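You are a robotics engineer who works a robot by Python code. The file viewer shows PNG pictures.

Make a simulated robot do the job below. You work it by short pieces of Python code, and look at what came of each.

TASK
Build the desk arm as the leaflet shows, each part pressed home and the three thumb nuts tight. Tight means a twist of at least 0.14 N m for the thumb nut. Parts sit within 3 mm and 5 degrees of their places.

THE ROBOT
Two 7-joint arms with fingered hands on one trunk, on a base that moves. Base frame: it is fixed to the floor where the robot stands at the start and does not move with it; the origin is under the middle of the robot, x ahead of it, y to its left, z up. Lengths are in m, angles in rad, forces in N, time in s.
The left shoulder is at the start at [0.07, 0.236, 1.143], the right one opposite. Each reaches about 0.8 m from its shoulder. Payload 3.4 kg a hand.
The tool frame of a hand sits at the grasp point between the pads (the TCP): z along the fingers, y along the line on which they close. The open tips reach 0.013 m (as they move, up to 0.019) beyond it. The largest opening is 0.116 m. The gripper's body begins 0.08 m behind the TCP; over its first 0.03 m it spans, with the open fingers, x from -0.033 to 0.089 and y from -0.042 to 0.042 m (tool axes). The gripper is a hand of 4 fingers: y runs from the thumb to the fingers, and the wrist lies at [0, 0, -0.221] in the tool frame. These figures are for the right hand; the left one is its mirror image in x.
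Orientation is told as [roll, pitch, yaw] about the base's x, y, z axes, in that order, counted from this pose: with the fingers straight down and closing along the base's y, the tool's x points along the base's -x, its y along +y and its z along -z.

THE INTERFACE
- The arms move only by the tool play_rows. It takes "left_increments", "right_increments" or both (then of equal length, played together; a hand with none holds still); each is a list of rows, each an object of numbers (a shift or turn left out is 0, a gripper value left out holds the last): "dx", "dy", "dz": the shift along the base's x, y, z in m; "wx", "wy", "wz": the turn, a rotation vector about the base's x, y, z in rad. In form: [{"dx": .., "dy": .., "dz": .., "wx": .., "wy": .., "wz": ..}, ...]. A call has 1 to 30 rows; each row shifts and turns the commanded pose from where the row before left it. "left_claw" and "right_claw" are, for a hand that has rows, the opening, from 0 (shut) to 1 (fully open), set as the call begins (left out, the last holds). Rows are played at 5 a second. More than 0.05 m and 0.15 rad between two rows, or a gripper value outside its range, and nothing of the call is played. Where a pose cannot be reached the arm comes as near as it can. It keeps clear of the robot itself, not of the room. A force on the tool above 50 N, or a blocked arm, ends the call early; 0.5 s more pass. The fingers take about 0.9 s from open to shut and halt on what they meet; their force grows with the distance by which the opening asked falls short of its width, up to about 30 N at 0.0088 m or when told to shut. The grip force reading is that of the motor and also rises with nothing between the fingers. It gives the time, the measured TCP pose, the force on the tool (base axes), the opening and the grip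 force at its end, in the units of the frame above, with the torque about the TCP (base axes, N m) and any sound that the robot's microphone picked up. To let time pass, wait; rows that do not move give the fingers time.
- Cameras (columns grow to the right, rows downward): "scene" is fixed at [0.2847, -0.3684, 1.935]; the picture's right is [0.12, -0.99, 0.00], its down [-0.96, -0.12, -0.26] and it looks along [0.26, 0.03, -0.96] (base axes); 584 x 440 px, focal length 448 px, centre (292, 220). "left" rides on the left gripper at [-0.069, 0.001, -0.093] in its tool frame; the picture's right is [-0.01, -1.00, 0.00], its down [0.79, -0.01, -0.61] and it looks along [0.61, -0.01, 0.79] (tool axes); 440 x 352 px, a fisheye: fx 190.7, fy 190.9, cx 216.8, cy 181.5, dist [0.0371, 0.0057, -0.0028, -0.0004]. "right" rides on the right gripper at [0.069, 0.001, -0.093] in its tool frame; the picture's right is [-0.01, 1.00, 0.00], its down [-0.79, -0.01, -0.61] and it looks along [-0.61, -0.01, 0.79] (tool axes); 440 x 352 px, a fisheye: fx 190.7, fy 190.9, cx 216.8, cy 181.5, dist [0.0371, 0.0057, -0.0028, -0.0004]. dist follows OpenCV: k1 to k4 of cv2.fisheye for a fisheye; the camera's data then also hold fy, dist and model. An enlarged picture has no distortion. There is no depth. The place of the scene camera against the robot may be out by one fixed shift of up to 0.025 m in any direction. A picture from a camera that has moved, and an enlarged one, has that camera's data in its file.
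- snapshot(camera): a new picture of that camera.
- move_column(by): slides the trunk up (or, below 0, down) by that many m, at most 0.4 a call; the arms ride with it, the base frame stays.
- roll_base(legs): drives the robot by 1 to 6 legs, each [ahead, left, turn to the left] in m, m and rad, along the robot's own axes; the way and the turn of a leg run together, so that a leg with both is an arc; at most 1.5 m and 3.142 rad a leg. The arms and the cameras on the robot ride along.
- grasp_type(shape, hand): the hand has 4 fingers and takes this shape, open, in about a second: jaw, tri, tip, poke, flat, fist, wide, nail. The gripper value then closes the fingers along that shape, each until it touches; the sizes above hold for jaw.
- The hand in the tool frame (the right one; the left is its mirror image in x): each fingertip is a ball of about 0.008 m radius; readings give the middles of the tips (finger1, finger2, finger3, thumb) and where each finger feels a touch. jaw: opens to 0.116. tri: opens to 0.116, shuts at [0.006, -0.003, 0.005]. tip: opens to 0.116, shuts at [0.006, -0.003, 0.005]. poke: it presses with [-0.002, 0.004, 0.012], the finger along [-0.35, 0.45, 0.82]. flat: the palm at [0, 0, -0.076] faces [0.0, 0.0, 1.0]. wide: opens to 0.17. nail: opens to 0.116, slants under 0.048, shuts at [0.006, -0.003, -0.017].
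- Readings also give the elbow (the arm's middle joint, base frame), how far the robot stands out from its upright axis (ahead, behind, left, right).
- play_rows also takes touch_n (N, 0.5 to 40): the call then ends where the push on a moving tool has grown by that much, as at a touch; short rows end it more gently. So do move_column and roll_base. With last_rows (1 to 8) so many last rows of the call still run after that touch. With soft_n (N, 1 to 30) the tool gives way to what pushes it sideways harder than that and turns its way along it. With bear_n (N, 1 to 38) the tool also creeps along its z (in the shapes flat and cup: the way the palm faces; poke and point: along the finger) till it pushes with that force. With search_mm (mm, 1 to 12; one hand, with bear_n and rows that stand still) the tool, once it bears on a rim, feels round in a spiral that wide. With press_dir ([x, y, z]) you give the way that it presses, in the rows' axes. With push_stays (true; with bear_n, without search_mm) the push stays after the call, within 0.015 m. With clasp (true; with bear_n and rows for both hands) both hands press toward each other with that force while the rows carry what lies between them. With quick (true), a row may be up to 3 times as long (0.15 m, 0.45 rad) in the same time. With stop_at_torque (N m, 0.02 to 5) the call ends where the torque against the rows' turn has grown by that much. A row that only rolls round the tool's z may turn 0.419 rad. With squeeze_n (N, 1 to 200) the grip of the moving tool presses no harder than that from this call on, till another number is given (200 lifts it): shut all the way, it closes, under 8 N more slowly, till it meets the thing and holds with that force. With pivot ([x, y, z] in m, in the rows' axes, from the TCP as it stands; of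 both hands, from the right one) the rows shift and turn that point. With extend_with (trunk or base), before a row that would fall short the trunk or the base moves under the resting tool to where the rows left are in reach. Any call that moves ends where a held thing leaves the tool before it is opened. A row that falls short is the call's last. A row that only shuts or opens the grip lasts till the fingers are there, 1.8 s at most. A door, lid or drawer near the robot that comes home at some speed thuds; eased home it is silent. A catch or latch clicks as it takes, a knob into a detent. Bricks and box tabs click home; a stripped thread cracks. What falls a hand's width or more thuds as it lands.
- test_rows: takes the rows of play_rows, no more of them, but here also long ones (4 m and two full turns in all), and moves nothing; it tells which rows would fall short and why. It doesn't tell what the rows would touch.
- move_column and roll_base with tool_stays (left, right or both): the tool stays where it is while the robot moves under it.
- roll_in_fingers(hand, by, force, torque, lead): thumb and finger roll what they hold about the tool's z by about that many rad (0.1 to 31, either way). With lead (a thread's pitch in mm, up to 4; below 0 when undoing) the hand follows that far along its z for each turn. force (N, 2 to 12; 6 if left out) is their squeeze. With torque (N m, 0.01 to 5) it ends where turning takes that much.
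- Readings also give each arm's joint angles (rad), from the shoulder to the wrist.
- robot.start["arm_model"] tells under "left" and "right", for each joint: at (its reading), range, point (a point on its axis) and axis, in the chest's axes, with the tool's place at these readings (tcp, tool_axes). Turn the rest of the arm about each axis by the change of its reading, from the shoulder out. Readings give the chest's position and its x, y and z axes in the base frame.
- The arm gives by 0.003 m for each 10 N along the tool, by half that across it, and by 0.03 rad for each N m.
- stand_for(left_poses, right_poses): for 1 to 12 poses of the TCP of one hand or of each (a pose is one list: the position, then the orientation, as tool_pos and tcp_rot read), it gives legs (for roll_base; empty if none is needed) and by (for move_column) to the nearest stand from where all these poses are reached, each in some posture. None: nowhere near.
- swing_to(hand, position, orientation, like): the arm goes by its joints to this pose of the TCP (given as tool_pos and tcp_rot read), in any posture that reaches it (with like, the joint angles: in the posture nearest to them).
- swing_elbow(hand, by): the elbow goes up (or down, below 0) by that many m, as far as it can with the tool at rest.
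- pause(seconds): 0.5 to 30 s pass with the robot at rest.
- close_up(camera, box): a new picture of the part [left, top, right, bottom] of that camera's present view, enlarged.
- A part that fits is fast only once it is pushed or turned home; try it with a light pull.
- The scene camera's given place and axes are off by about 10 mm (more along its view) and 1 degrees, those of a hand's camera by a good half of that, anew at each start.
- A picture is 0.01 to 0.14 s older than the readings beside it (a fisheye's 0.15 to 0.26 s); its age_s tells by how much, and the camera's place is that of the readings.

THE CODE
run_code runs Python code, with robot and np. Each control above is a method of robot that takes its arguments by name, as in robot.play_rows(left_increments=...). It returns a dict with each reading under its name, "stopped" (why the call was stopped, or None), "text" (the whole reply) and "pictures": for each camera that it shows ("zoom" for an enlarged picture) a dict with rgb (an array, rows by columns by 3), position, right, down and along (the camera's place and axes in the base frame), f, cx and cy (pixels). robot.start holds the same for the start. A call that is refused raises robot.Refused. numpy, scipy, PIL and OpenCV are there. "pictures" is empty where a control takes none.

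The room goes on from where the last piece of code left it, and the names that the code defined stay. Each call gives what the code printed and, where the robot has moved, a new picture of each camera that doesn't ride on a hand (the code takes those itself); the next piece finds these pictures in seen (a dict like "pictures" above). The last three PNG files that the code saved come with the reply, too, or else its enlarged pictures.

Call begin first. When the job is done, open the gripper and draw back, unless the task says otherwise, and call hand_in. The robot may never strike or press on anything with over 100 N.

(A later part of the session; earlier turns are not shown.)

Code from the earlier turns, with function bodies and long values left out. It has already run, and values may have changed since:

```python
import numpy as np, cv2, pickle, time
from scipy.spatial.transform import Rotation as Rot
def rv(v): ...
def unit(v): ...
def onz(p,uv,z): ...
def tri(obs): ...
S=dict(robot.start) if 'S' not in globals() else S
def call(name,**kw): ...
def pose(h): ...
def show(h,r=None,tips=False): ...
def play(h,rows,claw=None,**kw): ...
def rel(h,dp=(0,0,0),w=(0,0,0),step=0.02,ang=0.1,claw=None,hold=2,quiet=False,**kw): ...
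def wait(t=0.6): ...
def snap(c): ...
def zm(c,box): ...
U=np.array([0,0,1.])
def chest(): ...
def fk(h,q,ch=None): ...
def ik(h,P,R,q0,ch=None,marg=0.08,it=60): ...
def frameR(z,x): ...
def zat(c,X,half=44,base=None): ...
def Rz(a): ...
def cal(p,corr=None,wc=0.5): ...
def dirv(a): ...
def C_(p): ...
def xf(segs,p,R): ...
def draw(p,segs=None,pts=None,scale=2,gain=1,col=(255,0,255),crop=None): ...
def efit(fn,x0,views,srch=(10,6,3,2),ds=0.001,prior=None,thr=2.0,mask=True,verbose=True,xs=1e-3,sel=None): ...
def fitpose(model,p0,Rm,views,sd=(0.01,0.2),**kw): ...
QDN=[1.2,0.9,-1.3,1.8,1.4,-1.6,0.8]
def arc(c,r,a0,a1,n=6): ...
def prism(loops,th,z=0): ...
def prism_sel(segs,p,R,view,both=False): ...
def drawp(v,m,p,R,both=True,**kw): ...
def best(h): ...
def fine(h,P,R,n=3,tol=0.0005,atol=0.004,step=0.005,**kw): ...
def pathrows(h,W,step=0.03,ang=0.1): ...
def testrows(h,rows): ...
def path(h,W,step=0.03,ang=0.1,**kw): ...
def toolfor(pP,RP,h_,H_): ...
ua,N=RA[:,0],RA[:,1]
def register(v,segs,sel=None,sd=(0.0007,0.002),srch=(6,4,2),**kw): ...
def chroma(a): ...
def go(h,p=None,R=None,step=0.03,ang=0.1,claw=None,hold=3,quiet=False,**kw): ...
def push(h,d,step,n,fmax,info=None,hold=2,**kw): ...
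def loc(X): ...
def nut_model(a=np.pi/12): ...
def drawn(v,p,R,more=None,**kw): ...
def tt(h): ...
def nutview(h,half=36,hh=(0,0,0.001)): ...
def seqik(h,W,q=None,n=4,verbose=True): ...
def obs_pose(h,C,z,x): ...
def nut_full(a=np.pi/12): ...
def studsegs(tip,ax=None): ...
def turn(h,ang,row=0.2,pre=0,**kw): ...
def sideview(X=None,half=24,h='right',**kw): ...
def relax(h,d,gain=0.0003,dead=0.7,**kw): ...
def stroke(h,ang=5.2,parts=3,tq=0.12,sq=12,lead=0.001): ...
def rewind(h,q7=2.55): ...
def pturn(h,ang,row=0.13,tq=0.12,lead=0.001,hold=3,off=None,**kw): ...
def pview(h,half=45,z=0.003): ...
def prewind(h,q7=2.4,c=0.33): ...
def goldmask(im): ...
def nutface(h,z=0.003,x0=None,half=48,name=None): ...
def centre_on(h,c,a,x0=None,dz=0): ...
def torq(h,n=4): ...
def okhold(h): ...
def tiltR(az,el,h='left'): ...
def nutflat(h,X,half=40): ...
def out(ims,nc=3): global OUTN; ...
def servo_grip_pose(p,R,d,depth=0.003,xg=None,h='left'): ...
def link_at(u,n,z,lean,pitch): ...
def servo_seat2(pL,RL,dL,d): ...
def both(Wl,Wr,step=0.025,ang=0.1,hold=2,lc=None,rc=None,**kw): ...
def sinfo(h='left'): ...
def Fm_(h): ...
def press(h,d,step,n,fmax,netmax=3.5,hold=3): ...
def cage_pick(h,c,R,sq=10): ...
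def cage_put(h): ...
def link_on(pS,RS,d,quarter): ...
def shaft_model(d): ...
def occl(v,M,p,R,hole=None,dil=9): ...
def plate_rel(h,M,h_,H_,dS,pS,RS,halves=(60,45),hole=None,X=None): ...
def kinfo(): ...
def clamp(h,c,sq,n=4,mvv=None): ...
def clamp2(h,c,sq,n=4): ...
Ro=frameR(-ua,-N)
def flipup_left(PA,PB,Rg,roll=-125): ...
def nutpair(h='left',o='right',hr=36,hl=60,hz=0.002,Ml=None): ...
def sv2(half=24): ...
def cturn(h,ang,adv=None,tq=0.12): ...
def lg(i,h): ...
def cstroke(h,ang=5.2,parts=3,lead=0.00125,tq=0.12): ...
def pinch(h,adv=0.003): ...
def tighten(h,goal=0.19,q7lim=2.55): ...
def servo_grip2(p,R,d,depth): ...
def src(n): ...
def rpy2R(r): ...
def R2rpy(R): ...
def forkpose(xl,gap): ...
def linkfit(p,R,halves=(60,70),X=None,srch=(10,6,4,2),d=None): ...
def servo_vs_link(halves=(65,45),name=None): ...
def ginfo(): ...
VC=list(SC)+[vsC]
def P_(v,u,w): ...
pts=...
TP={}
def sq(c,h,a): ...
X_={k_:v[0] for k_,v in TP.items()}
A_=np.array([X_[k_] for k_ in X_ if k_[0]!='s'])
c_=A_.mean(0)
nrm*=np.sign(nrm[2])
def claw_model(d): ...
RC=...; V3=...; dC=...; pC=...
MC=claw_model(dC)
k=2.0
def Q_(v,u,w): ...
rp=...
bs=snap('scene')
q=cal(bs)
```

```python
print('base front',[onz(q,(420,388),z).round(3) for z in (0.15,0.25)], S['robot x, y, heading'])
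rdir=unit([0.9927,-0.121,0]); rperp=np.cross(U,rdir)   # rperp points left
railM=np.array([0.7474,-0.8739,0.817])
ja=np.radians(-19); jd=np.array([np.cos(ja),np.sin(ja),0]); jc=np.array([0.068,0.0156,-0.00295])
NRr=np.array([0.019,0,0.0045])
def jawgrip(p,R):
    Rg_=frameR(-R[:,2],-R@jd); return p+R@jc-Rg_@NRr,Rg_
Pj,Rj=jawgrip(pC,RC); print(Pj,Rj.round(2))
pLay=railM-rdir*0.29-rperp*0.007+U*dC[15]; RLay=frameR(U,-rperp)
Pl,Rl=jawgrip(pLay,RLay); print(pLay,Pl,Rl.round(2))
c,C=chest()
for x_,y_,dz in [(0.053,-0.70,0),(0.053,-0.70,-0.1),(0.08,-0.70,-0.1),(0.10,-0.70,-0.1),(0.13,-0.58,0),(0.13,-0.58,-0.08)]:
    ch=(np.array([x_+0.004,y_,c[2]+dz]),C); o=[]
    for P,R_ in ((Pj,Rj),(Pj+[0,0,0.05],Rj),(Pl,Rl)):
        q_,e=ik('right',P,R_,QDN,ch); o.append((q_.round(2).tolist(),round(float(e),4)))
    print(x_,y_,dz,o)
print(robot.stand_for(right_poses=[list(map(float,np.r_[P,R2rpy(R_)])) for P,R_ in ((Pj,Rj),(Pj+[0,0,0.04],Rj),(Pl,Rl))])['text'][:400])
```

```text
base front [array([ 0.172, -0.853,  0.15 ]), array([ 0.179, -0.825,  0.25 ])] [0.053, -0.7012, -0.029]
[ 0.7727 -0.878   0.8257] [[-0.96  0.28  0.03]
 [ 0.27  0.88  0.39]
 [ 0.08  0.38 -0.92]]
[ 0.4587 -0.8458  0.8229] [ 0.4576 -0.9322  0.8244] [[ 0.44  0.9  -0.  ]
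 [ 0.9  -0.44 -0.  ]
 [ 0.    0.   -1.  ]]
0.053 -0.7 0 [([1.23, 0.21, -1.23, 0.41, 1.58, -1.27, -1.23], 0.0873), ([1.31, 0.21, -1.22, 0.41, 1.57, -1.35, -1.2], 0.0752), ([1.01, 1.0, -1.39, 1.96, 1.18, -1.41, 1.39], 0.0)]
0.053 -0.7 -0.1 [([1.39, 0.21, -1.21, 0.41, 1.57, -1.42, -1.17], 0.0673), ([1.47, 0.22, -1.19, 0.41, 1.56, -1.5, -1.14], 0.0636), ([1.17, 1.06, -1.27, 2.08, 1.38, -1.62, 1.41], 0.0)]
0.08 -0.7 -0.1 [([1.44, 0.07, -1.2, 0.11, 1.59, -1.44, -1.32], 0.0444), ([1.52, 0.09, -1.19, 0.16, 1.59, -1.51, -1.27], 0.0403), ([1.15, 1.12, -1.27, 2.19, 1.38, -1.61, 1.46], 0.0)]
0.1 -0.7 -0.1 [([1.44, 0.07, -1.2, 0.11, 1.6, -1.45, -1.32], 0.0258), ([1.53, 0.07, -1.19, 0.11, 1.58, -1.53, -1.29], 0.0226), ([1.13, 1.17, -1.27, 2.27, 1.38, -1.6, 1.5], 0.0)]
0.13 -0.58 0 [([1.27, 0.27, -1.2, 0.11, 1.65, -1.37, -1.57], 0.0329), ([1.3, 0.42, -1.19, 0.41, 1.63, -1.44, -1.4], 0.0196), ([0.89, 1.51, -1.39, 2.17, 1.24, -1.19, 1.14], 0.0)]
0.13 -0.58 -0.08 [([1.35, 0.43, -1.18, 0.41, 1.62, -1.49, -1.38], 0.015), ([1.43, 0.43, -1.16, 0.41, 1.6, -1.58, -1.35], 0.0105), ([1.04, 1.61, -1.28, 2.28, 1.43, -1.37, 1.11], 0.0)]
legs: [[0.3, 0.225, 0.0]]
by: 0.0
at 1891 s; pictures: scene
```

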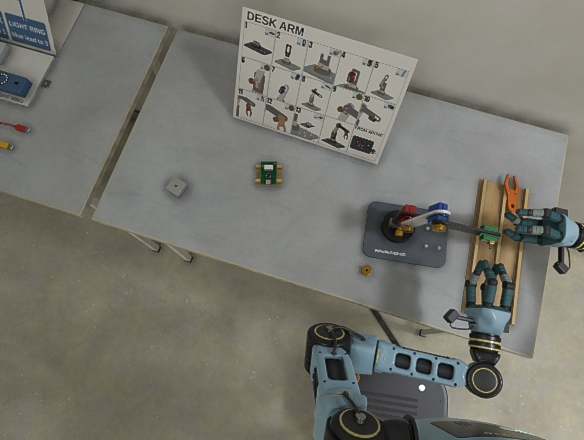

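```python
for z in (0.15,0.25,0.3): print(z,[onz(q,uv,z)[:2].round(3).tolist() for uv in [(350,346),(300,350),(405,360),(413,390),(288,375)]])
print('leg',onz(q,(421,333),0).round(3),onz(q,(445,330),0.25).round(3),'table edge',[onz(q,uv,0.801)[:2].round(3).tolist() for uv in [(92,220),(300,285),(531,357),(568,135)]])
def jawgrip(p,R,pitch=0):
    Rg_=frameR(-R[:,2],-R@jd)@rv([0,-np.radians(pitch),0]); return p+R@jc-Rg_@NRr,Rg_
c,C=chest()
for pitch in (0,15):
  Pj,Rj=jawgrip(pC,RC,pitch); Pl,Rl=jawgrip(pLay,RLay,pitch); print(pitch,Rj[:,2].round(2),Rl[:,2].round(2))
  for x_,y_,hd,dz in [(0.12,-0.60,0.0,-0.05),(0.12,-0.62,0.25,-0.05),(0.10,-0.64,0.35,-0.05)]:
    ch=(np.array([x_+0.004,y_,c[2]+dz]),Rz(hd)); o=[]
    for P,R_ in ((Pj,Rj),(Pj+[0,0,0.05],Rj),(Pl,Rl)):
        q_,e=ik('right',P,R_,QDN,ch); o.append((q_.round(2).tolist(),round(float(e),4)))
    print(x_,y_,hd,dz,o)
print(S['right_joint angles'],pose('right')[0])
```

```text
0.15 [[0.293, -0.581], [0.256, -0.394], [0.266, -0.792], [0.162, -0.827], [0.161, -0.359]]
0.25 [[0.292, -0.569], [0.258, -0.392], [0.267, -0.768], [0.169, -0.801], [0.168, -0.359]]
0.3 [[0.292, -0.563], [0.258, -0.391], [0.267, -0.756], [0.173, -0.788], [0.171, -0.359]]
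leg [ 0.38 -0.89  0.  ] [ 0.388 -0.907  0.25 ] table edge [[0.526, 0.193], [0.421, -0.363], [0.314, -0.934], [0.914, -1.048]]
0 [ 0.03  0.39 -0.92] [ 0.  0. -1.]
0.12 -0.6 0.0 -0.05 [([1.29, 0.43, -1.19, 0.44, 1.63, -1.42, -1.36], 0.0185), ([1.38, 0.42, -1.17, 0.41, 1.61, -1.51, -1.34], 0.012), ([0.98, 1.55, -1.32, 2.26, 1.34, -1.31, 1.19], 0.0)]
0.12 -0.62 0.25 -0.05 [([1.14, 0.93, -1.17, 0.88, 1.75, -1.36, -1.19], 0.0), ([1.21, 0.98, -1.15, 0.95, 1.73, -1.45, -1.12], 0.0), ([0.91, 1.97, -1.43, 2.43, 1.36, -1.08, 1.24], 0.0024)]
0.1 -0.64 0.35 -0.05 [([1.11, 1.03, -1.17, 0.9, 1.79, -1.33, -1.18], 0.0), ([1.18, 1.07, -1.15, 0.97, 1.77, -1.43, -1.11], 0.0), ([0.89, 2.03, -1.45, 2.43, 1.38, -1.03, 1.27], 0.0048)]
15 [ 0.28  0.31 -0.91] [-0.11 -0.23 -0.97]
0.12 -0.6 0.0 -0.05 [([1.19, 0.68, -1.22, 0.93, 1.55, -1.14, -1.09], 0.0), ([1.26, 0.72, -1.2, 1.01, 1.54, -1.23, -1.03], 0.0), ([1.07, 1.33, -1.39, 2.21, 1.24, -1.65, 1.35], 0.0)]
0.12 -0.62 0.25 -0.05 [([1.07, 1.17, -1.24, 1.34, 1.63, -1.02, -0.92], 0.0), ([1.14, 1.21, -1.2, 1.39, 1.63, -1.13, -0.87], 0.0), ([0.97, 1.73, -1.41, 2.41, 1.27, -1.48, 1.45], 0.0)]
0.1 -0.64 0.35 -0.05 [([1.05, 1.27, -1.25, 1.35, 1.67, -0.98, -0.9], 0.0), ([1.13, 1.31, -1.21, 1.4, 1.66, -1.1, -0.86], 0.0), ([0.96, 1.8, -1.42, 2.42, 1.29, -1.44, 1.49], 0.0)]
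[0.988, 0.714, -1.384, 1.115, 0.059, 1.274, 1.051] [ 0.5805 -0.8068  0.9985]
at 1891 s; pictures: none, as the robot has not moved
```

```python
Pj,Rj=jawgrip(pC,RC,12); Pl,Rl=jawgrip(pLay,RLay,12)
r=path('right',[(np.array([0.57,-0.92,1.02]),Ro),(np.array([0.56,-1.04,1.06]),Ro)])
qa=np.array(S['right_joint angles']); PD=np.array([0.58,-1.06,0.95])
qb,e=ik('right',PD,Rj,[1.2,0.9,-1.3,1.6,1.45,-1.4,-0.9]); print(qb,e)
W=[fk('right',qa+(qb-qa)*t)[:2] for t in np.linspace(0,1,13)[1:]]
print(np.array([np.r_[w[0],w[1][:,2]] for w in W]).round(2)); print(testrows('right',pathrows('right',W))[:250])
```

```text
right p=[0.5595, -1.0404, 1.0609] rpy=[1.574, -0.002, -0.044] F=[-0.1, 0.1, -0.2] M=[0.02, -0.02, 0.02] w=0.016 g=0.1
   q [1.187, 1.021, -1.374, 0.827, -0.101, 1.756, 1.332] elbow [0.2655, -1.1639, 1.1328]
[ 1.154   1.1911 -1.1525  1.527   1.6854 -1.2754 -1.0041] 1.2782257355509708e-05
[[ 0.61 -1.04  1.09  0.28  0.95  0.11]
 [ 0.66 -1.05  1.12  0.49  0.85  0.2 ]
 [ 0.7  -1.08  1.14  0.67  0.69  0.27]
 [ 0.73 -1.11  1.15  0.82  0.51  0.27]
 [ 0.76 -1.14  1.14  0.92  0.32  0.21]
 [ 0.77 -1.16  1.12  0.98  0.17  0.08]
 [ 0.77 -1.17  1.09  0.99  0.06 -0.1 ]
 [ 0.76 -1.17  1.05  0.95  0.02 -0.32]
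 [ 0.73 -1.16  1.01  0.85  0.04 -0.53]
 [ 0.69 -1.13  0.98  0.69  0.12 -0.71]
 [ 0.64 -1.09  0.96  0.48  0.22 -0.85]
 [ 0.58 -1.06  0.95  0.23  0.33 -0.92]]
every row is in reach
right fingertips at the last pose, as now bent (base frame): [[0.569, -1.037, 0.95], [0.604, -1.05, 0.954], [0.595, -1.08, 0.941], [0.559, -1.067, 0.937]]
at 1893 s; pictures: scene
```

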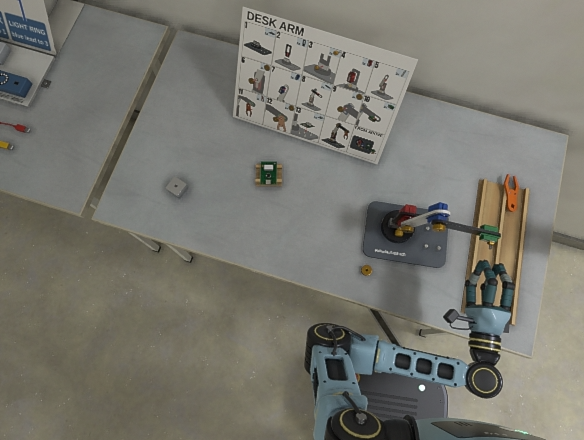

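```python
r=path('right',W)
print(loc(pose('left')[0]))
RL0=frameR(N,-U)@Rz(np.radians(-79))
r=path('left',[(np.array([0.455,-0.74,1.01]),RL0)])
r=call('roll_base',legs=[[0.0,0.12,0.0]]); print(r['stopped'],S['robot x, y, heading'])
r=path('left',[(np.array([0.485,-0.50,1.01]),RL0),(np.array([0.54,-0.42,1.0]),RL0),(np.array([0.58,-0.36,0.99]),RL0)])
show('right')
```

```text
right p=[0.581, -1.0595, 0.95] rpy=[0.399, -0.114, -0.351] F=[0.0, 0.6, 0.1] M=[0.02, 0.0, 0.02] w=0.016 g=0.0
   q [1.874, 1.187, -2.075, 1.545, 1.983, -1.04, -1.063] elbow [0.2351, -1.188, 1.2162]
[ 160.5 -115.4  161.9]
left p=[0.455, -0.7395, 1.0102] rpy=[-1.571, -0.19, 1.524] F=[0.2, 0.2, -0.7] M=[0.01, 0.0, 0.02] w=0.0001 g=12.2
   q [0.483, 0.258, -1.529, 2.122, 2.061, 1.655, 1.103] elbow [0.2579, -0.4324, 0.9521]
None [0.0581, -0.5874, -0.029]
left p=[0.5766, -0.3599, 0.9908] rpy=[-1.571, -0.189, 1.527] F=[0.2, 0.8, 0.0] M=[-0.04, -0.01, -0.02] w=0.0001 g=11.7
   q [0.545, 1.213, -1.262, 2.251, 2.29, 1.089, 1.709] elbow [0.2082, -0.1033, 1.0936]
right p=[0.5856, -0.9376, 0.9514] rpy=[0.395, -0.112, -0.348] F=[0.6, 0.5, -0.4] M=[-0.02, 0.03, 0.02] w=0.016 g=0.0
at 1908 s; pictures: scene
```

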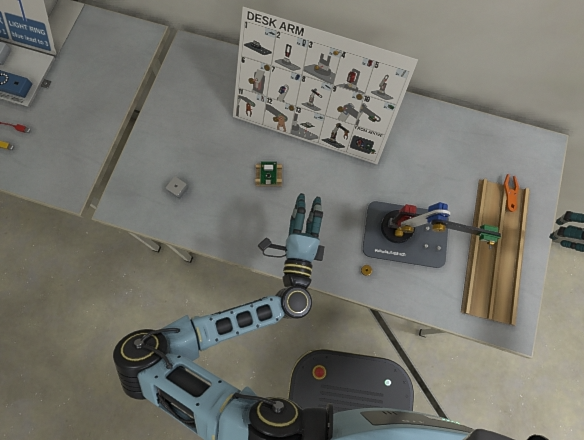

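```python
Rdl=frameR(-U,-rperp); qa=np.array(S['left_joint angles'])
qb,e=ik('left',np.array([0.57,-0.28,0.93]),Rdl,[1.9,0.92,-2.17,1.64,-1.39,1.23,-0.5]); print(qb,e)
W=[fk('left',qa+(qb-qa)*t)[:2] for t in np.linspace(0,1,13)[1:]]
print(np.array([np.r_[w[0],w[1][:,2]] for w in W]).round(2))
r=path('left',W)
r=call('roll_base',legs=[[0.058,-0.03,0.10]]); print(r['stopped'],S['robot x, y, heading'])
show('left'); show('right')
seqik('right',[(Pj+[0,0,0.08],Rj),(Pj,Rj)])
```

```text
[ 1.9476  0.9342 -2.2145  1.5942 -1.3465  1.2391  0.4532] 2.9825124147994907e-05
[[ 0.58 -0.38  1.06  0.95 -0.14  0.28]
 [ 0.57 -0.41  1.11  0.81 -0.27  0.52]
 [ 0.54 -0.44  1.15  0.6  -0.44  0.67]
 [ 0.51 -0.48  1.16  0.34 -0.6   0.72]
 [ 0.47 -0.51  1.16  0.07 -0.76  0.65]
 [ 0.43 -0.53  1.13 -0.17 -0.87  0.47]
 [ 0.41 -0.53  1.08 -0.36 -0.91  0.2 ]
 [ 0.41 -0.52  1.03 -0.46 -0.88 -0.12]
 [ 0.42 -0.48  0.97 -0.47 -0.76 -0.45]
 [ 0.46 -0.43  0.93 -0.38 -0.56 -0.74]
 [ 0.51 -0.36  0.92 -0.21 -0.3  -0.93]
 [ 0.57 -0.28  0.93 -0.   -0.   -1.  ]]
left p=[0.5732, -0.2815, 0.9299] rpy=[0.006, -0.003, 1.445] F=[0.02, 0.3, 0.04] M=[-0.02, 0.01, -0.02] w=0.0001 g=12.3
   q [1.555, 1.018, -1.674, 1.59, -1.583, 1.457, 0.471] elbow [0.3058, -0.133, 1.1866]
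None [0.1163, -0.6099, 0.08]
left p=[0.5981, -0.2587, 0.9287] rpy=[0.002, -0.002, 1.546] F=[0.7, 0.0, -1.0] M=[0.0, -0.02, 0.03] w=0.0001 g=11.9
right p=[0.6767, -0.9126, 0.9518] rpy=[0.399, -0.113, -0.248] F=[-0.4, 0.6, -0.4] M=[0.03, -0.01, 0.01] w=0.016 g=0.1
[ 0.771 -0.879  0.909] z [ 0.23  0.33 -0.92] q [ 1.63  0.76 -2.02  0.98  2.17 -0.97 -1.15] e0.0001 wr [ 0.72 -0.95  1.11] el [ 0.43 -0.99  1.2 ]
[ 0.771 -0.879  0.829] z [ 0.23  0.33 -0.92] q [ 1.43  0.66 -1.98  0.8   2.23 -0.88 -1.28] e0.0000 wr [ 0.72 -0.95  1.03] el [ 0.44 -0.97  1.15]
at 1923 s; pictures: scene
```

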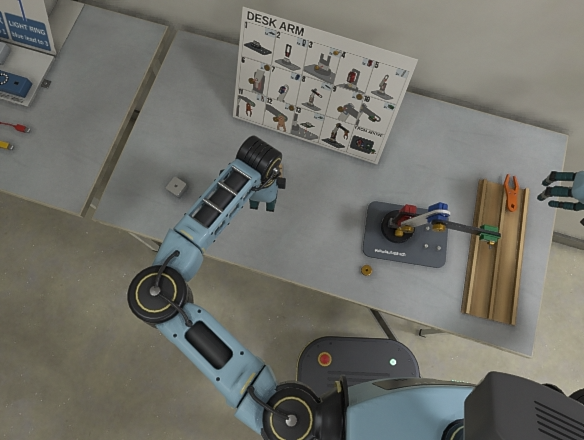

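```python
def clawfit(h,p,R,half=90,X=(0.04,0,0),extra_v=(),srch=(10,6,4,2),sd=(0.004,0.02)):
    v=zat(h,p+R@np.array(X),half); V=[v]+list(extra_v)
    p1,R1=fitpose(MC,p,R,V,sel=[prism_sel(MC,p,R,u_) for u_ in V],srch=srch,sd=sd,feat=chroma,thr=4)
    print('claw moved',(R.T@(p1-p)*1000).round(2),'jaw pt',(R.T@(p1+R1@jc-p-R@jc)*1000).round(2),np.degrees(Rot.from_matrix(R.T@R1).as_rotvec()).round(2))
    return p1,R1,V
r=path('right',[(Pj+RC[:,2]*0.06,Rj)],claw=0.11,step=0.02)
pC1,RC1,V=clawfit('right',pC,RC); ims=[drawp(V[0],MC,pC1,RC1,scale=1.8)]
Pj,Rj=jawgrip(pC1,RC1,12)
go('right',Pj+RC1[:,2]*0.018,Rj,step=0.01); fine('right',Pj+RC1[:,2]*0.018,Rj)
pC2,RC2,V=clawfit('right',pC1,RC1,half=110); ims+=[drawp(V[0],MC,pC2,RC2,scale=1.8)]
out(ims,2); print(tt('right'))
```

```text
right p=[0.7682, -0.9017, 0.8838] rpy=[0.398, -0.113, -0.352] F=[-0.3, -0.6, -0.5] M=[0.01, -0.02, 0.01] w=0.0118 g=0.1
   q [1.562, 0.805, -1.965, 0.963, 2.147, -0.96, -1.203] elbow [0.4253, -1.005, 1.1815]
efit n=347/744 med|r|=0.29px inl=0.84
claw moved [-0.42 -1.69  2.36] jaw pt [-0.5  -1.43  2.07] [0.13 0.28 0.22]
right at [0.7718, -0.8888, 0.847] err [-1.4  0.5  0.2] [ 0.   0.1 -0.1] F [0.06, -0.39, 0.1] w 0.0118
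fine err mm [ 1.2 -0.4 -0.8] deg [ 0.01 -0.15 -0.1 ] F [0.02, 0.05, -0.31]
efit n=322/744 med|r|=0.36px inl=0.88
claw moved [ 0.04  1.24 -1.57] jaw pt [ 0.14  0.79 -1.73] [ 0.24  0.19 -0.39]
w=0.0118 g=0.0 F=[0.02, 0.05, -0.31] tips=[[18.0, 14.2, 4.7], [-19.1, 15.2, 3.6], [-19.1, -14.2, 5.0], [19.1, -13.9, 5.3]] touch=None
at 1929 s; pictures: scene, v61.png
```

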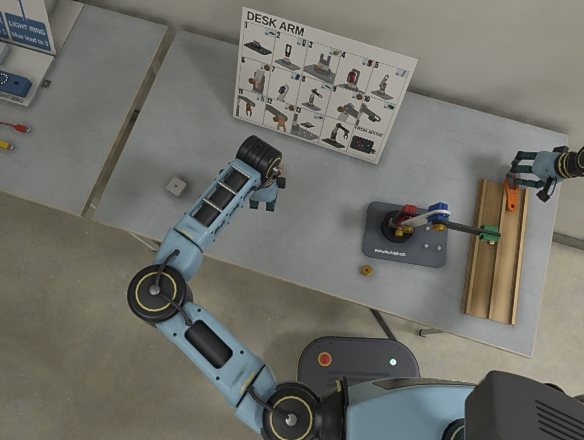

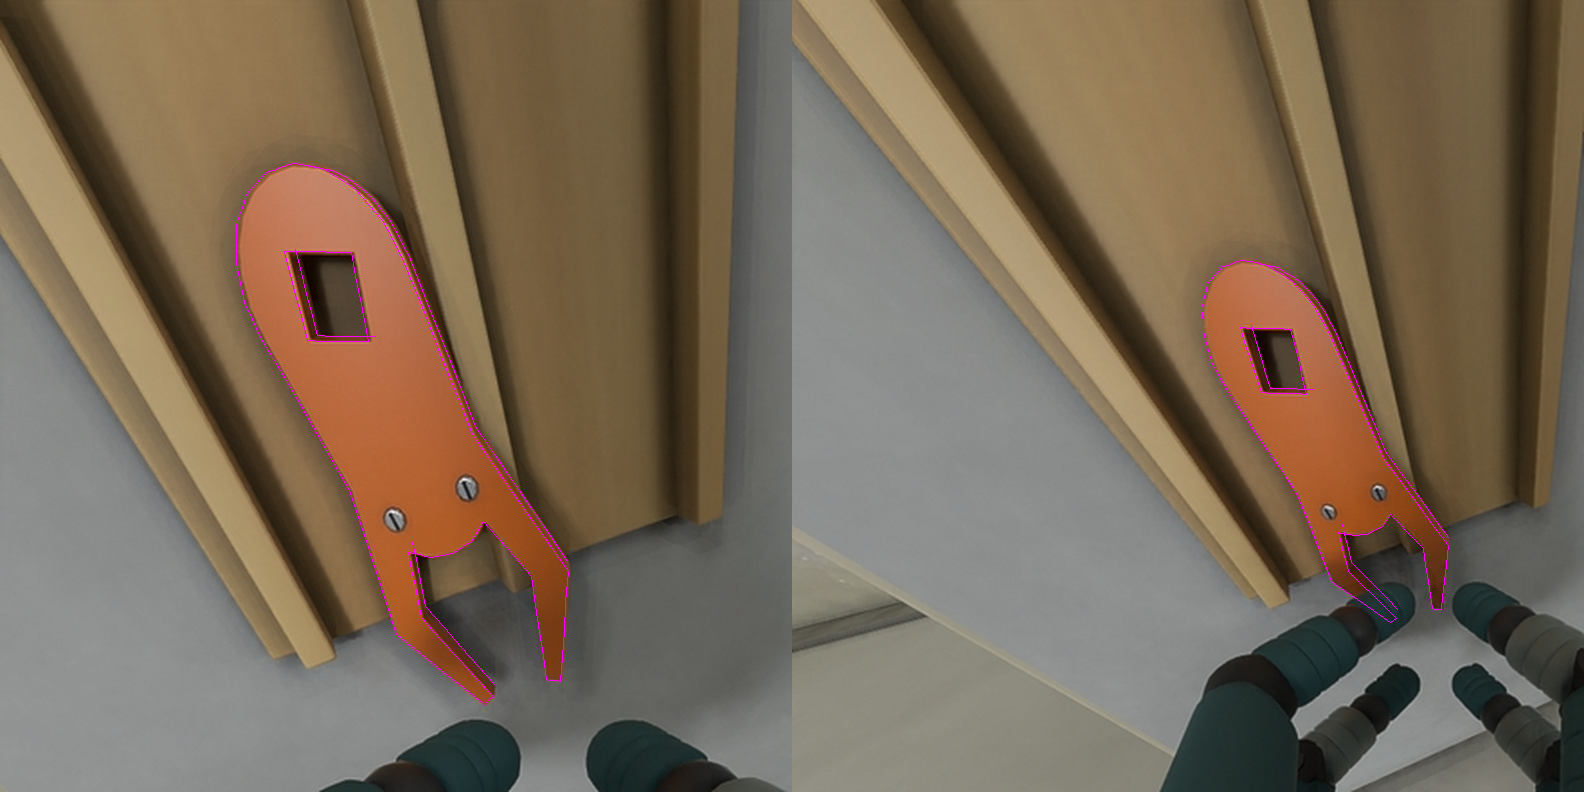

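```python
Pj,Rj=jawgrip(pC2,RC2,12)
go('right',Pj+RC2[:,2]*0.001,Rj,step=0.003,touch_n=2.5); fine('right',Pj,Rj,touch_n=2.5)
pC3,RC3,V=clawfit('right',pC2,RC2,half=95,X=(0.045,0,0),srch=(6,4,2))
tp,tR=best('right'); tips=np.array(S['right_fingertips'])
print('tips in claw frame',((tp+tips@tR.T-pC3)@RC3*1000).round(1)); print(tt('right'))
out([drawp(V[0],MC,pC3,RC3,scale=1.8),draw(zat('scene',pC3+RC3@jc,16),scale=1.4)],2)
```

```text
right at [0.7701, -0.8798, 0.8291] err [ 0.9 -0.5  1. ] [0.  0.1 0.1] F [0.32, 0.33, 0.3] w 0.0118
fine err mm [ 0.17  0.12 -0.42] deg [0.16 0.08 0.04] F [0.32, 0.33, 0.3]
efit n=277/744 med|r|=0.32px inl=0.77
claw moved [-0.46  0.68 -0.3 ] jaw pt [-0.44  0.61 -0.23] [ 0.28  0.01 -0.06]
tips in claw frame [[ 73.9  28.1  -2.4]
 [108.3  17.4   6.5]
 [ 99.  -10.5   5.4]
 [ 63.9   1.9  -3. ]]
w=0.0118 g=0.1 F=[0.32, 0.33, 0.3] tips=[[18.0, 14.2, 4.7], [-19.1, 15.2, 3.6], [-19.1, -14.2, 5.0], [19.1, -13.9, 5.3]] touch=None
at 1931 s; pictures: scene, v62.png
```

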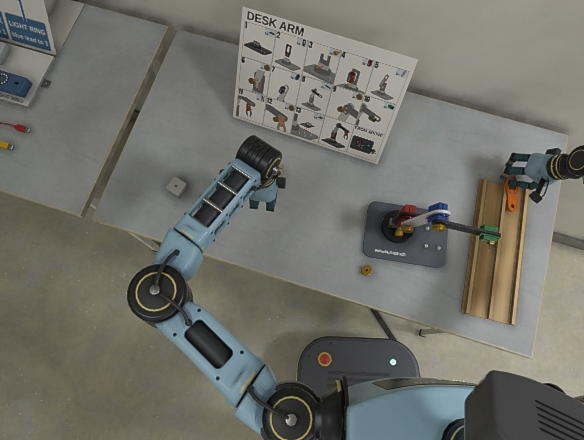

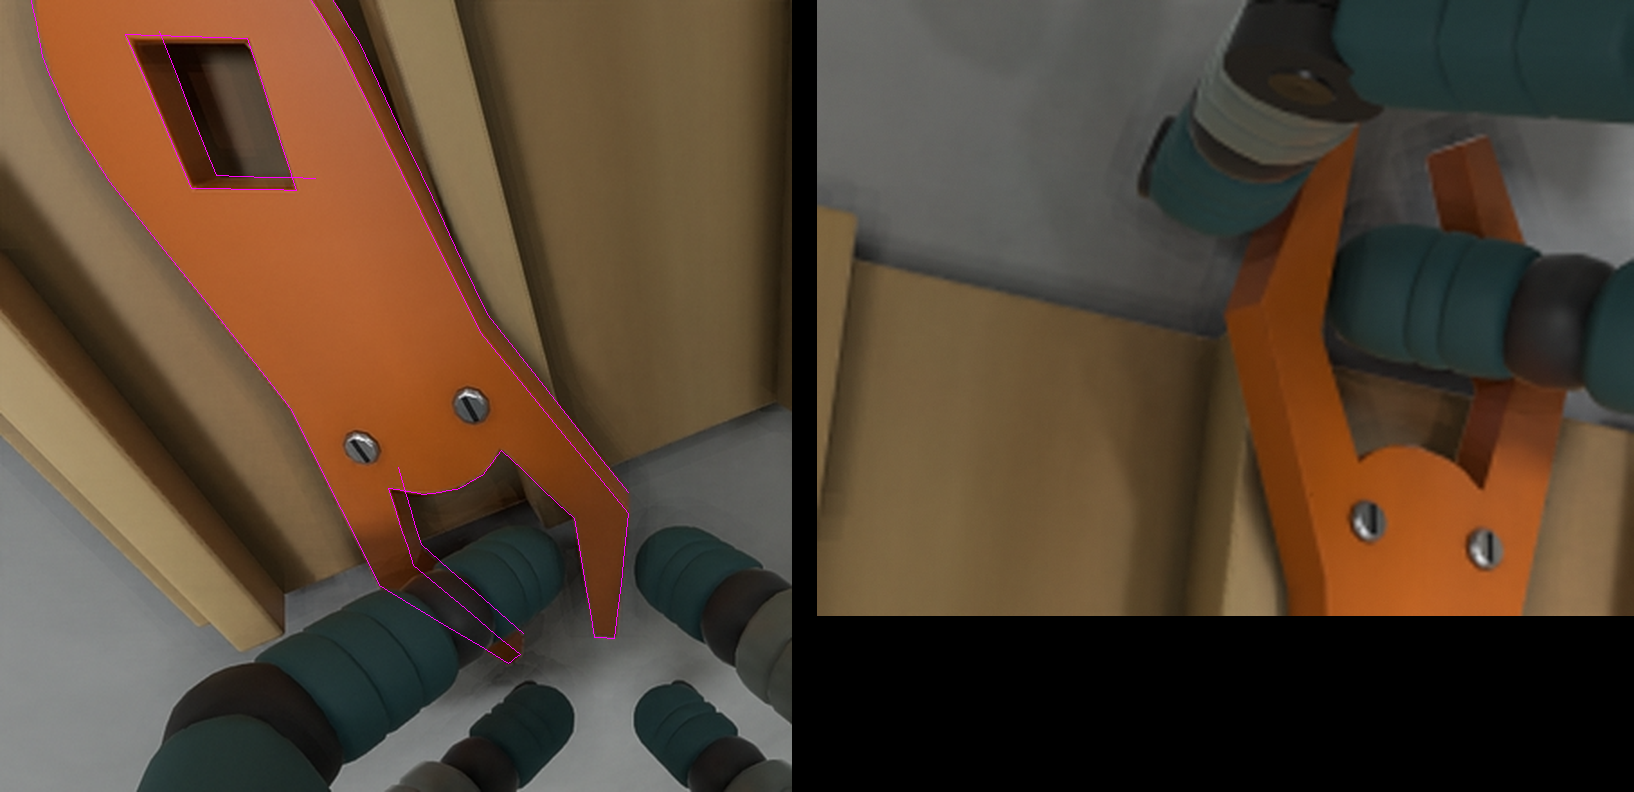

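```python
r=play('right',[{}]*6,0.0,squeeze_n=6); print(tt('right'))
r=play('right',[{}]*4,0.0,squeeze_n=16); print(tt('right'))
pC4,RC4,V=clawfit('right',pC3,RC3,half=105,X=(0.045,0,0),srch=(8,5,3,2),sd=(0.004,0.1))
tp,tR=V[0]['tp'],V[0]['tR']; q_=cal(V[0]); tp,tR=q_['tp'],q_['tR']; hC,HC=tR.T@(pC4-tp),tR.T@RC4
ims=[drawp(V[0],MC,pC4,RC4,scale=1.5)]
rel('right',[0,0,0.008],step=0.003,hold=3); print(tt('right'))
tp,tR=best('right'); pC5,RC5,V=clawfit('right',tp+tR@hC,tR@HC,half=105,X=(0.045,0,0),sd=(0.004,0.1))
ims+=[drawp(V[0],MC,pC5,RC5,scale=1.5)]; out(ims,2)
```

```text
w=0.0 g=2.8 F=[0.48, -0.61, 0.22] tips=[[18.9, 9.8, 6.4], [-19.8, 7.5, 4.5], [-19.4, -5.4, 3.9], [19.6, -9.0, 5.4]] touch=[[0.0191, 0.0044, 0.0061], None, None, [0.02, -0.0045, 0.0063]]
w=0.0 g=7.1 F=[0.46, -0.58, 0.04] tips=[[18.8, 8.9, 6.1], [-19.8, 6.3, 3.1], [-18.7, -5.4, 4.7], [19.6, -9.0, 5.4]] touch=[[0.0195, 0.0036, 0.0047], None, None, [0.02, -0.004, 0.0047]]
efit n=248/744 med|r|=0.46px inl=0.79
claw moved [0.24 0.11 0.28] jaw pt [ 0.31 -0.4  -0.6 ] [-2.06  0.27 -0.32]
right p=[0.7716, -0.8804, 0.8372] rpy=[0.404, -0.104, -0.353] F=[0.0, -0.22, -0.34] M=[0.02, 0.0, 0.01] w=0.0 g=7.8
w=0.0 g=7.8 F=[0.0, -0.22, -0.34] tips=[[18.8, 8.9, 6.1], [-19.8, 6.3, 3.1], [-18.7, -5.4, 4.7], [19.6, -9.0, 5.4]] touch=[[0.0196, 0.0039, 0.0048], None, None, [0.0191, -0.0027, 0.0049]]
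efit n=240/744 med|r|=0.35px inl=0.84
claw moved [ 0.29  0.5  -2.77] jaw pt [ 0.48 -0.12 -0.59] [-1.64 -2.2  -0.47]
at 1935 s; pictures: scene, v63.png
```

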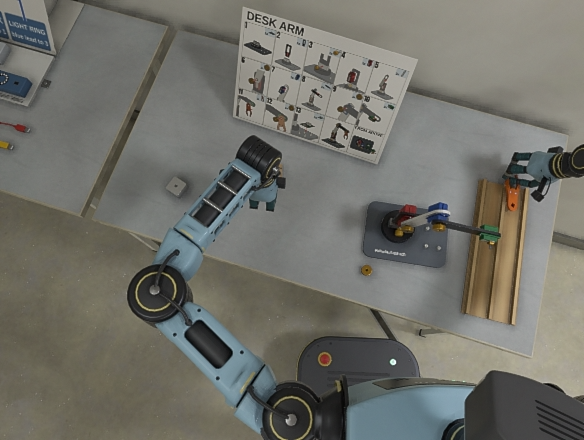

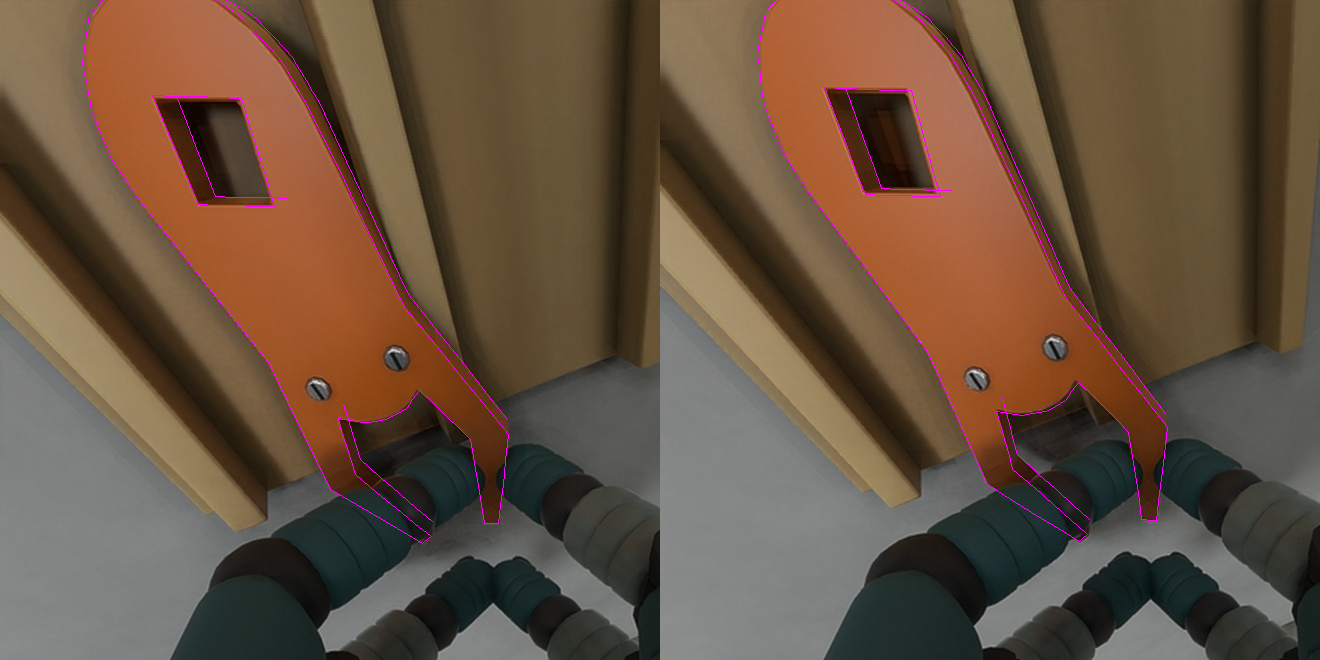

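```python
def claw_inhand(h,h_,H_,half=105,X=(0.045,0,0),srch=(10,6,4,2)):
    v=zat(h,pose(h)[0]+pose(h)[1]@(h_+H_@np.array(X)),half); q_=cal(v); tp,tR=q_['tp'],q_['tR']; p,R=tp+tR@h_,tR@H_
    p1,R1=fitpose(MC,p,R,[v],sel=[prism_sel(MC,p,R,v)],srch=srch,sd=(0.004,0.1),feat=chroma,thr=4)
    print('in hand change',(R.T@(p1-p)*1000).round(2),np.degrees(Rot.from_matrix(R.T@R1).as_rotvec()).round(2))
    return tR.T@(p1-tp),tR.T@R1,drawp(v,MC,p1,R1,scale=1.5)
hC,HC,im=claw_inhand('right',hC,HC)
r=play('right',[{}]*4,0.0,squeeze_n=28); print(tt('right'))
rel('right',[0,0,0.008],step=0.003,hold=3,quiet=True)
hC,HC,im=claw_inhand('right',hC,HC); wait(3)
hC,HC,im2=claw_inhand('right',hC,HC); print(tt('right')); out([im,im2],2)
```

```text
efit n=238/744 med|r|=0.31px inl=0.83
in hand change [ 0.23  0.47 -2.86] [-1.68 -2.24 -0.43]
w=0.0 g=12.4 F=[-0.11, -0.03, -0.28] tips=[[19.3, 9.2, 4.9], [-19.8, 6.3, 3.1], [-19.4, -4.9, 2.5], [19.6, -8.0, 5.1]] touch=[[0.0188, 0.0037, 0.0053], None, None, [0.0183, -0.0032, 0.0054]]
efit n=259/744 med|r|=0.34px inl=0.90
in hand change [-0.23 -0.04 -0.25] [-0.3  -0.35  0.02]
efit n=260/744 med|r|=0.28px inl=0.91
in hand change [-0.02 -0.06 -0.11] [ 0.04 -0.16  0.05]
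w=0.0 g=12.5 F=[0.05, -0.09, -0.17] tips=[[19.3, 9.2, 4.9], [-19.8, 6.3, 3.1], [-19.4, -4.9, 2.5], [19.6, -8.0, 5.1]] touch=[[0.0187, 0.0042, 0.0048], None, None, [0.019, -0.003, 0.0049]]
at 1941 s; pictures: scene, v64.png
```

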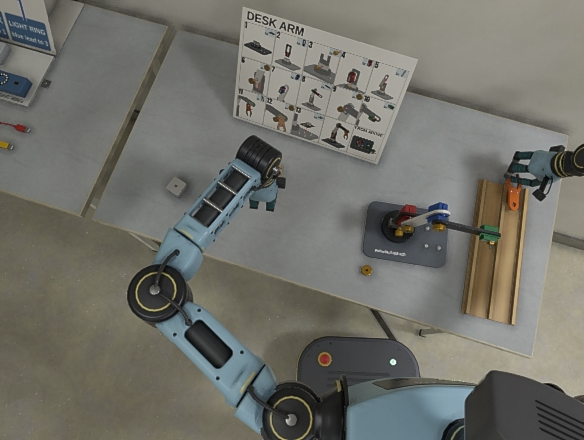

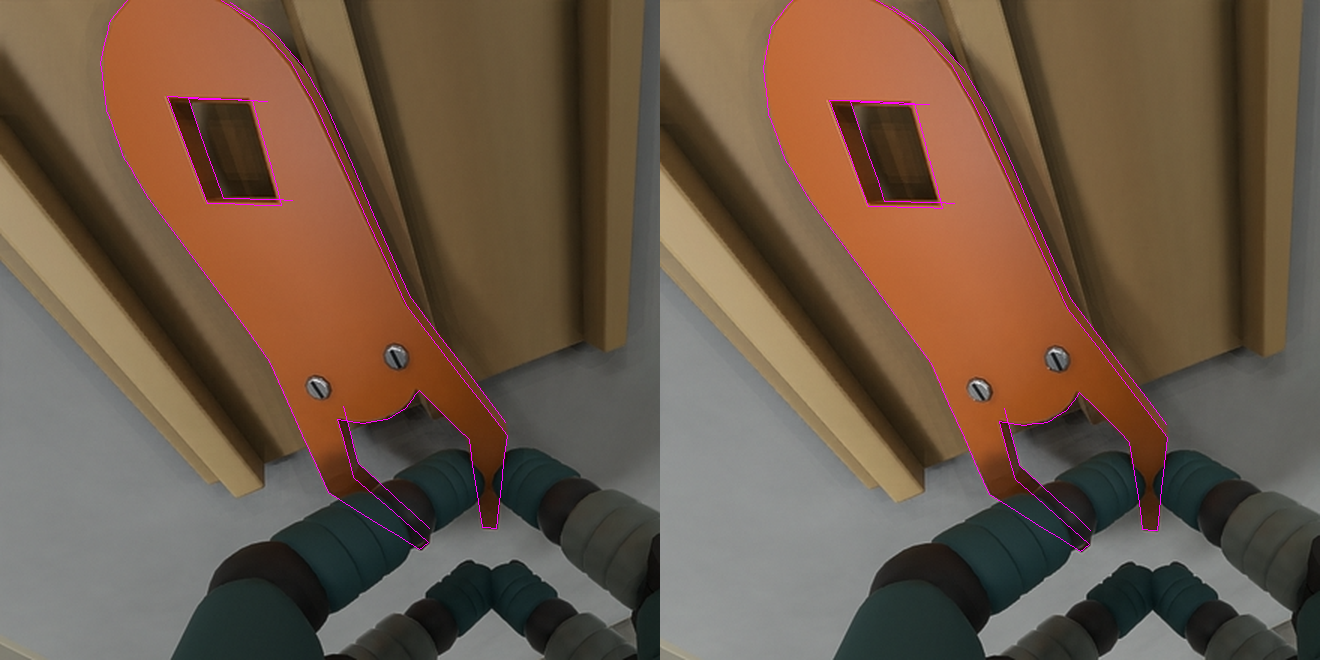

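```python
Rflat=frameR(U,[1,0,0])
tp,tR=best('right'); pc,Rc_=tp+tR@hC,tR@HC
W=[toolfor(pc+[0,0,0.012],Rc_,hC,HC),toolfor(np.array([0.67,-0.90,0.847]),Rflat,hC,HC),toolfor(np.array([0.55,-0.915,0.845]),frameR(U,dirv(-25)),hC,HC),
   toolfor(np.array([0.46,-0.885,0.843]),frameR(U,dirv(-65)),hC,HC),toolfor(pLay+U*0.018,RLay,hC,HC)]
seqik('right',W); print(testrows('right',pathrows('right',W))[:200])
r=path('right',W,step=0.015,ang=0.06)
hC,HC,im=claw_inhand('right',hC,HC)
b=snap('right'); segs=np.array([[railM+rperp*(o+s)+rdir*-0.36,railM+rperp*(o+s)+rdir*-0.2] for o in (-0.0547,0,0.0547) for s in (-0.0036,0.0036)])
out([im,draw(zat('right',pLay+RLay@[0.03,0,0],110,b),segs,scale=1.8)],2)
```

```text
[ 0.772 -0.881  0.857] z [ 0.22  0.34 -0.92] q [ 1.47  0.72 -1.94  0.87  2.17 -0.93 -1.23] e0.0000 wr [ 0.72 -0.95  1.06] el [ 0.44 -0.98  1.16]
[ 0.755 -0.891  0.853] z [ 0.16 -0.   -0.99] q [ 1.63  0.62 -2.18  1.01  1.88 -0.98 -0.86] e0.0000 wr [ 0.72 -0.89  1.07] el [ 0.45 -0.96  1.19]
[ 0.63  -0.944  0.851] z [ 0.14 -0.07 -0.99] q [ 1.94  1.03 -2.46  1.7   1.54 -0.93 -0.07] e0.0000 wr [ 0.6  -0.93  1.07] el [ 0.37 -1.05  1.23]
[ 0.503 -0.959  0.849] z [ 0.06 -0.14 -0.99] q [ 2.02  1.46 -2.49  2.16  1.19 -1.22  0.76] e0.0000 wr [ 0.49 -0.93  1.07] el [ 0.28 -1.1   1.2 ]
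[ 0.458 -0.931  0.847] z [-0.02 -0.15 -0.99] q [ 1.98  1.45 -2.49  2.28  1.19 -1.3   1.42] e0.0000 wr [ 0.46 -0.9   1.07] el [ 0.28 -1.1   1.2 ]
every row is in reach
right fingertips at the last pose, as now bent (base frame): [[0.474, -0.918, 0.841], [0.455, -0.951, 0.849], [0.445, -0.946, 0.848], [0.458, -0.911, 0.841]]
right p=[0.4556, -0.9312, 0.8476] rpy=[0.045, -0.15, -2.016] F=[-0.6, 0.3, -0.4] M=[0.03, -0.03, 0.0] w=0.0 g=12.5
   q [1.702, 1.491, -2.169, 2.3, 1.178, -1.358, 1.401] elbow [0.2722, -1.1046, 1.1824]
efit n=255/744 med|r|=0.43px inl=0.81
in hand change [-0.81  0.27 -6.01] [ 1.04 -5.11 -0.23]
at 1950 s; pictures: scene, v65.png
```

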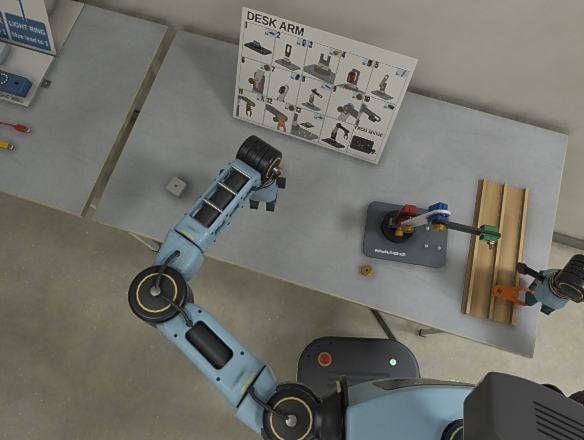

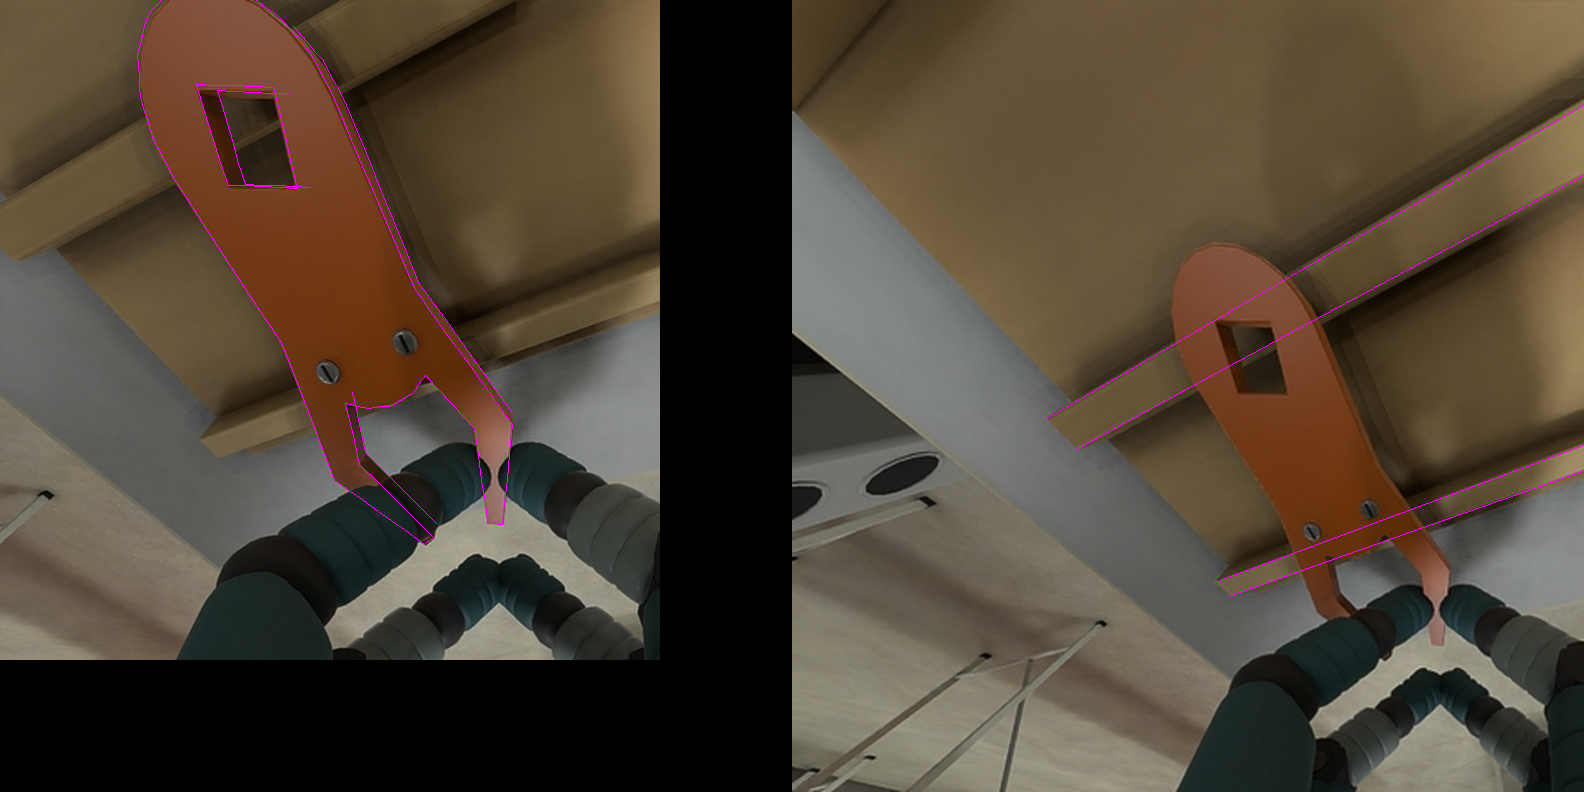

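```python
P_l,R_l=toolfor(pLay+U*0.004,RLay,hC,HC)
go('right',P_l,R_l,step=0.004,ang=0.03,touch_n=2)
hC,HC,im=claw_inhand('right',hC,HC)
def cinfo(h='right'):
    tp,tR=best(h); p,R=tp+tR@hC,tR@HC; return (RLay.T@(p-pLay)*1000).round(1),(RLay.T@(p+R@[0.048,0,0]-pLay)*1000).round(1)
print(cinfo())
push('right',-U,0.001,8,0.9,info=cinfo,hold=3)
hC,HC,im=claw_inhand('right',hC,HC); print(cinfo())
r=play('right',[{}]*5,0.09); print(tt('right'))
rel('right',[0,0,0.03],step=0.005,quiet=True)
pC,RC,V=clawfit('right',pLay,RLay,half=95,sd=(0.005,0.08)); print(pC,RC.round(3))
out([im,drawp(V[0],MC,pC,RC,scale=1.5)],2)
```

```text
right at [0.4593, -0.9322, 0.8317] err [-1.6 -0.7 -0.6] [ 0.1  0.1 -0.2] F [0.03, 0.07, 0.26] w 0.0
efit n=259/744 med|r|=0.56px inl=0.68
in hand change [-0.09  0.22 -0.61] [-0.99 -0.56  0.01]
(array([0. , 1.4, 3.8]), array([48. ,  1.5,  4.3]))
   0 (array([0.1, 0.7, 3.1]), array([48.1,  0.8,  3.5])) F [ 0.  -0.  -0.1] M [-0.01, 0.03, -0.01]
   1 (array([-0.8,  0.6,  2. ]), array([47.2,  0.7,  2.5])) F [-0.   0.  -0.3] M [0.01, -0.01, 0.03]
   2 (array([0.1, 0.5, 0. ]), array([48.1,  0.5,  0.5])) F [ 0.2 -0.1 -0.3] M [-0.03, 0.02, 0.04]
   3 (array([-0.4,  0.8, -0.1]), array([47.6,  0.9,  0.3])) F [ 0.   0.2 -0.2] M [-0.02, 0.02, 0.01]
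   4 (array([-0.2,  0.8, -0.6]), array([47.8,  0.9, -0.2])) F [-0.   0.   0.1] M [0.03, 0.0, -0.01]
   5 (array([ 1. ,  0.6, -1.5]), array([49. ,  0.7, -1. ])) F [-0.1  0.   0.1] M [-0.02, -0.03, -0.01]
   6 (array([-1. ,  2. , -2.3]), array([47. ,  2. , -1.9])) F [1.  0.3 1.1] M [0.02, 0.0, -0.03]
efit n=218/744 med|r|=0.54px inl=0.81
in hand change [-0.37  1.54  7.23] [ 0.15  5.04 -0.86]
(array([-1.4,  3.6,  4.9]), array([46.4,  2.9,  1.1]))
w=0.0115 g=0.0 F=[-0.01, -0.21, 0.25] tips=[[19.6, 12.4, 3.9], [-19.3, 12.9, 4.6], [-19.2, -12.3, 4.5], [18.1, -12.8, 3.9]] touch=None
efit n=332/744 med|r|=0.48px inl=0.76
claw moved [-1.2   1.76  1.46] jaw pt [-1.14  1.77  3.26] [ 2.97 -0.83 -0.09]
[ 0.4606 -0.8448  0.8243] [[-0.123  0.991 -0.05 ]
 [-0.992 -0.122  0.021]
 [ 0.014  0.052  0.999]]
at 1964 s; pictures: scene, v66.png
```

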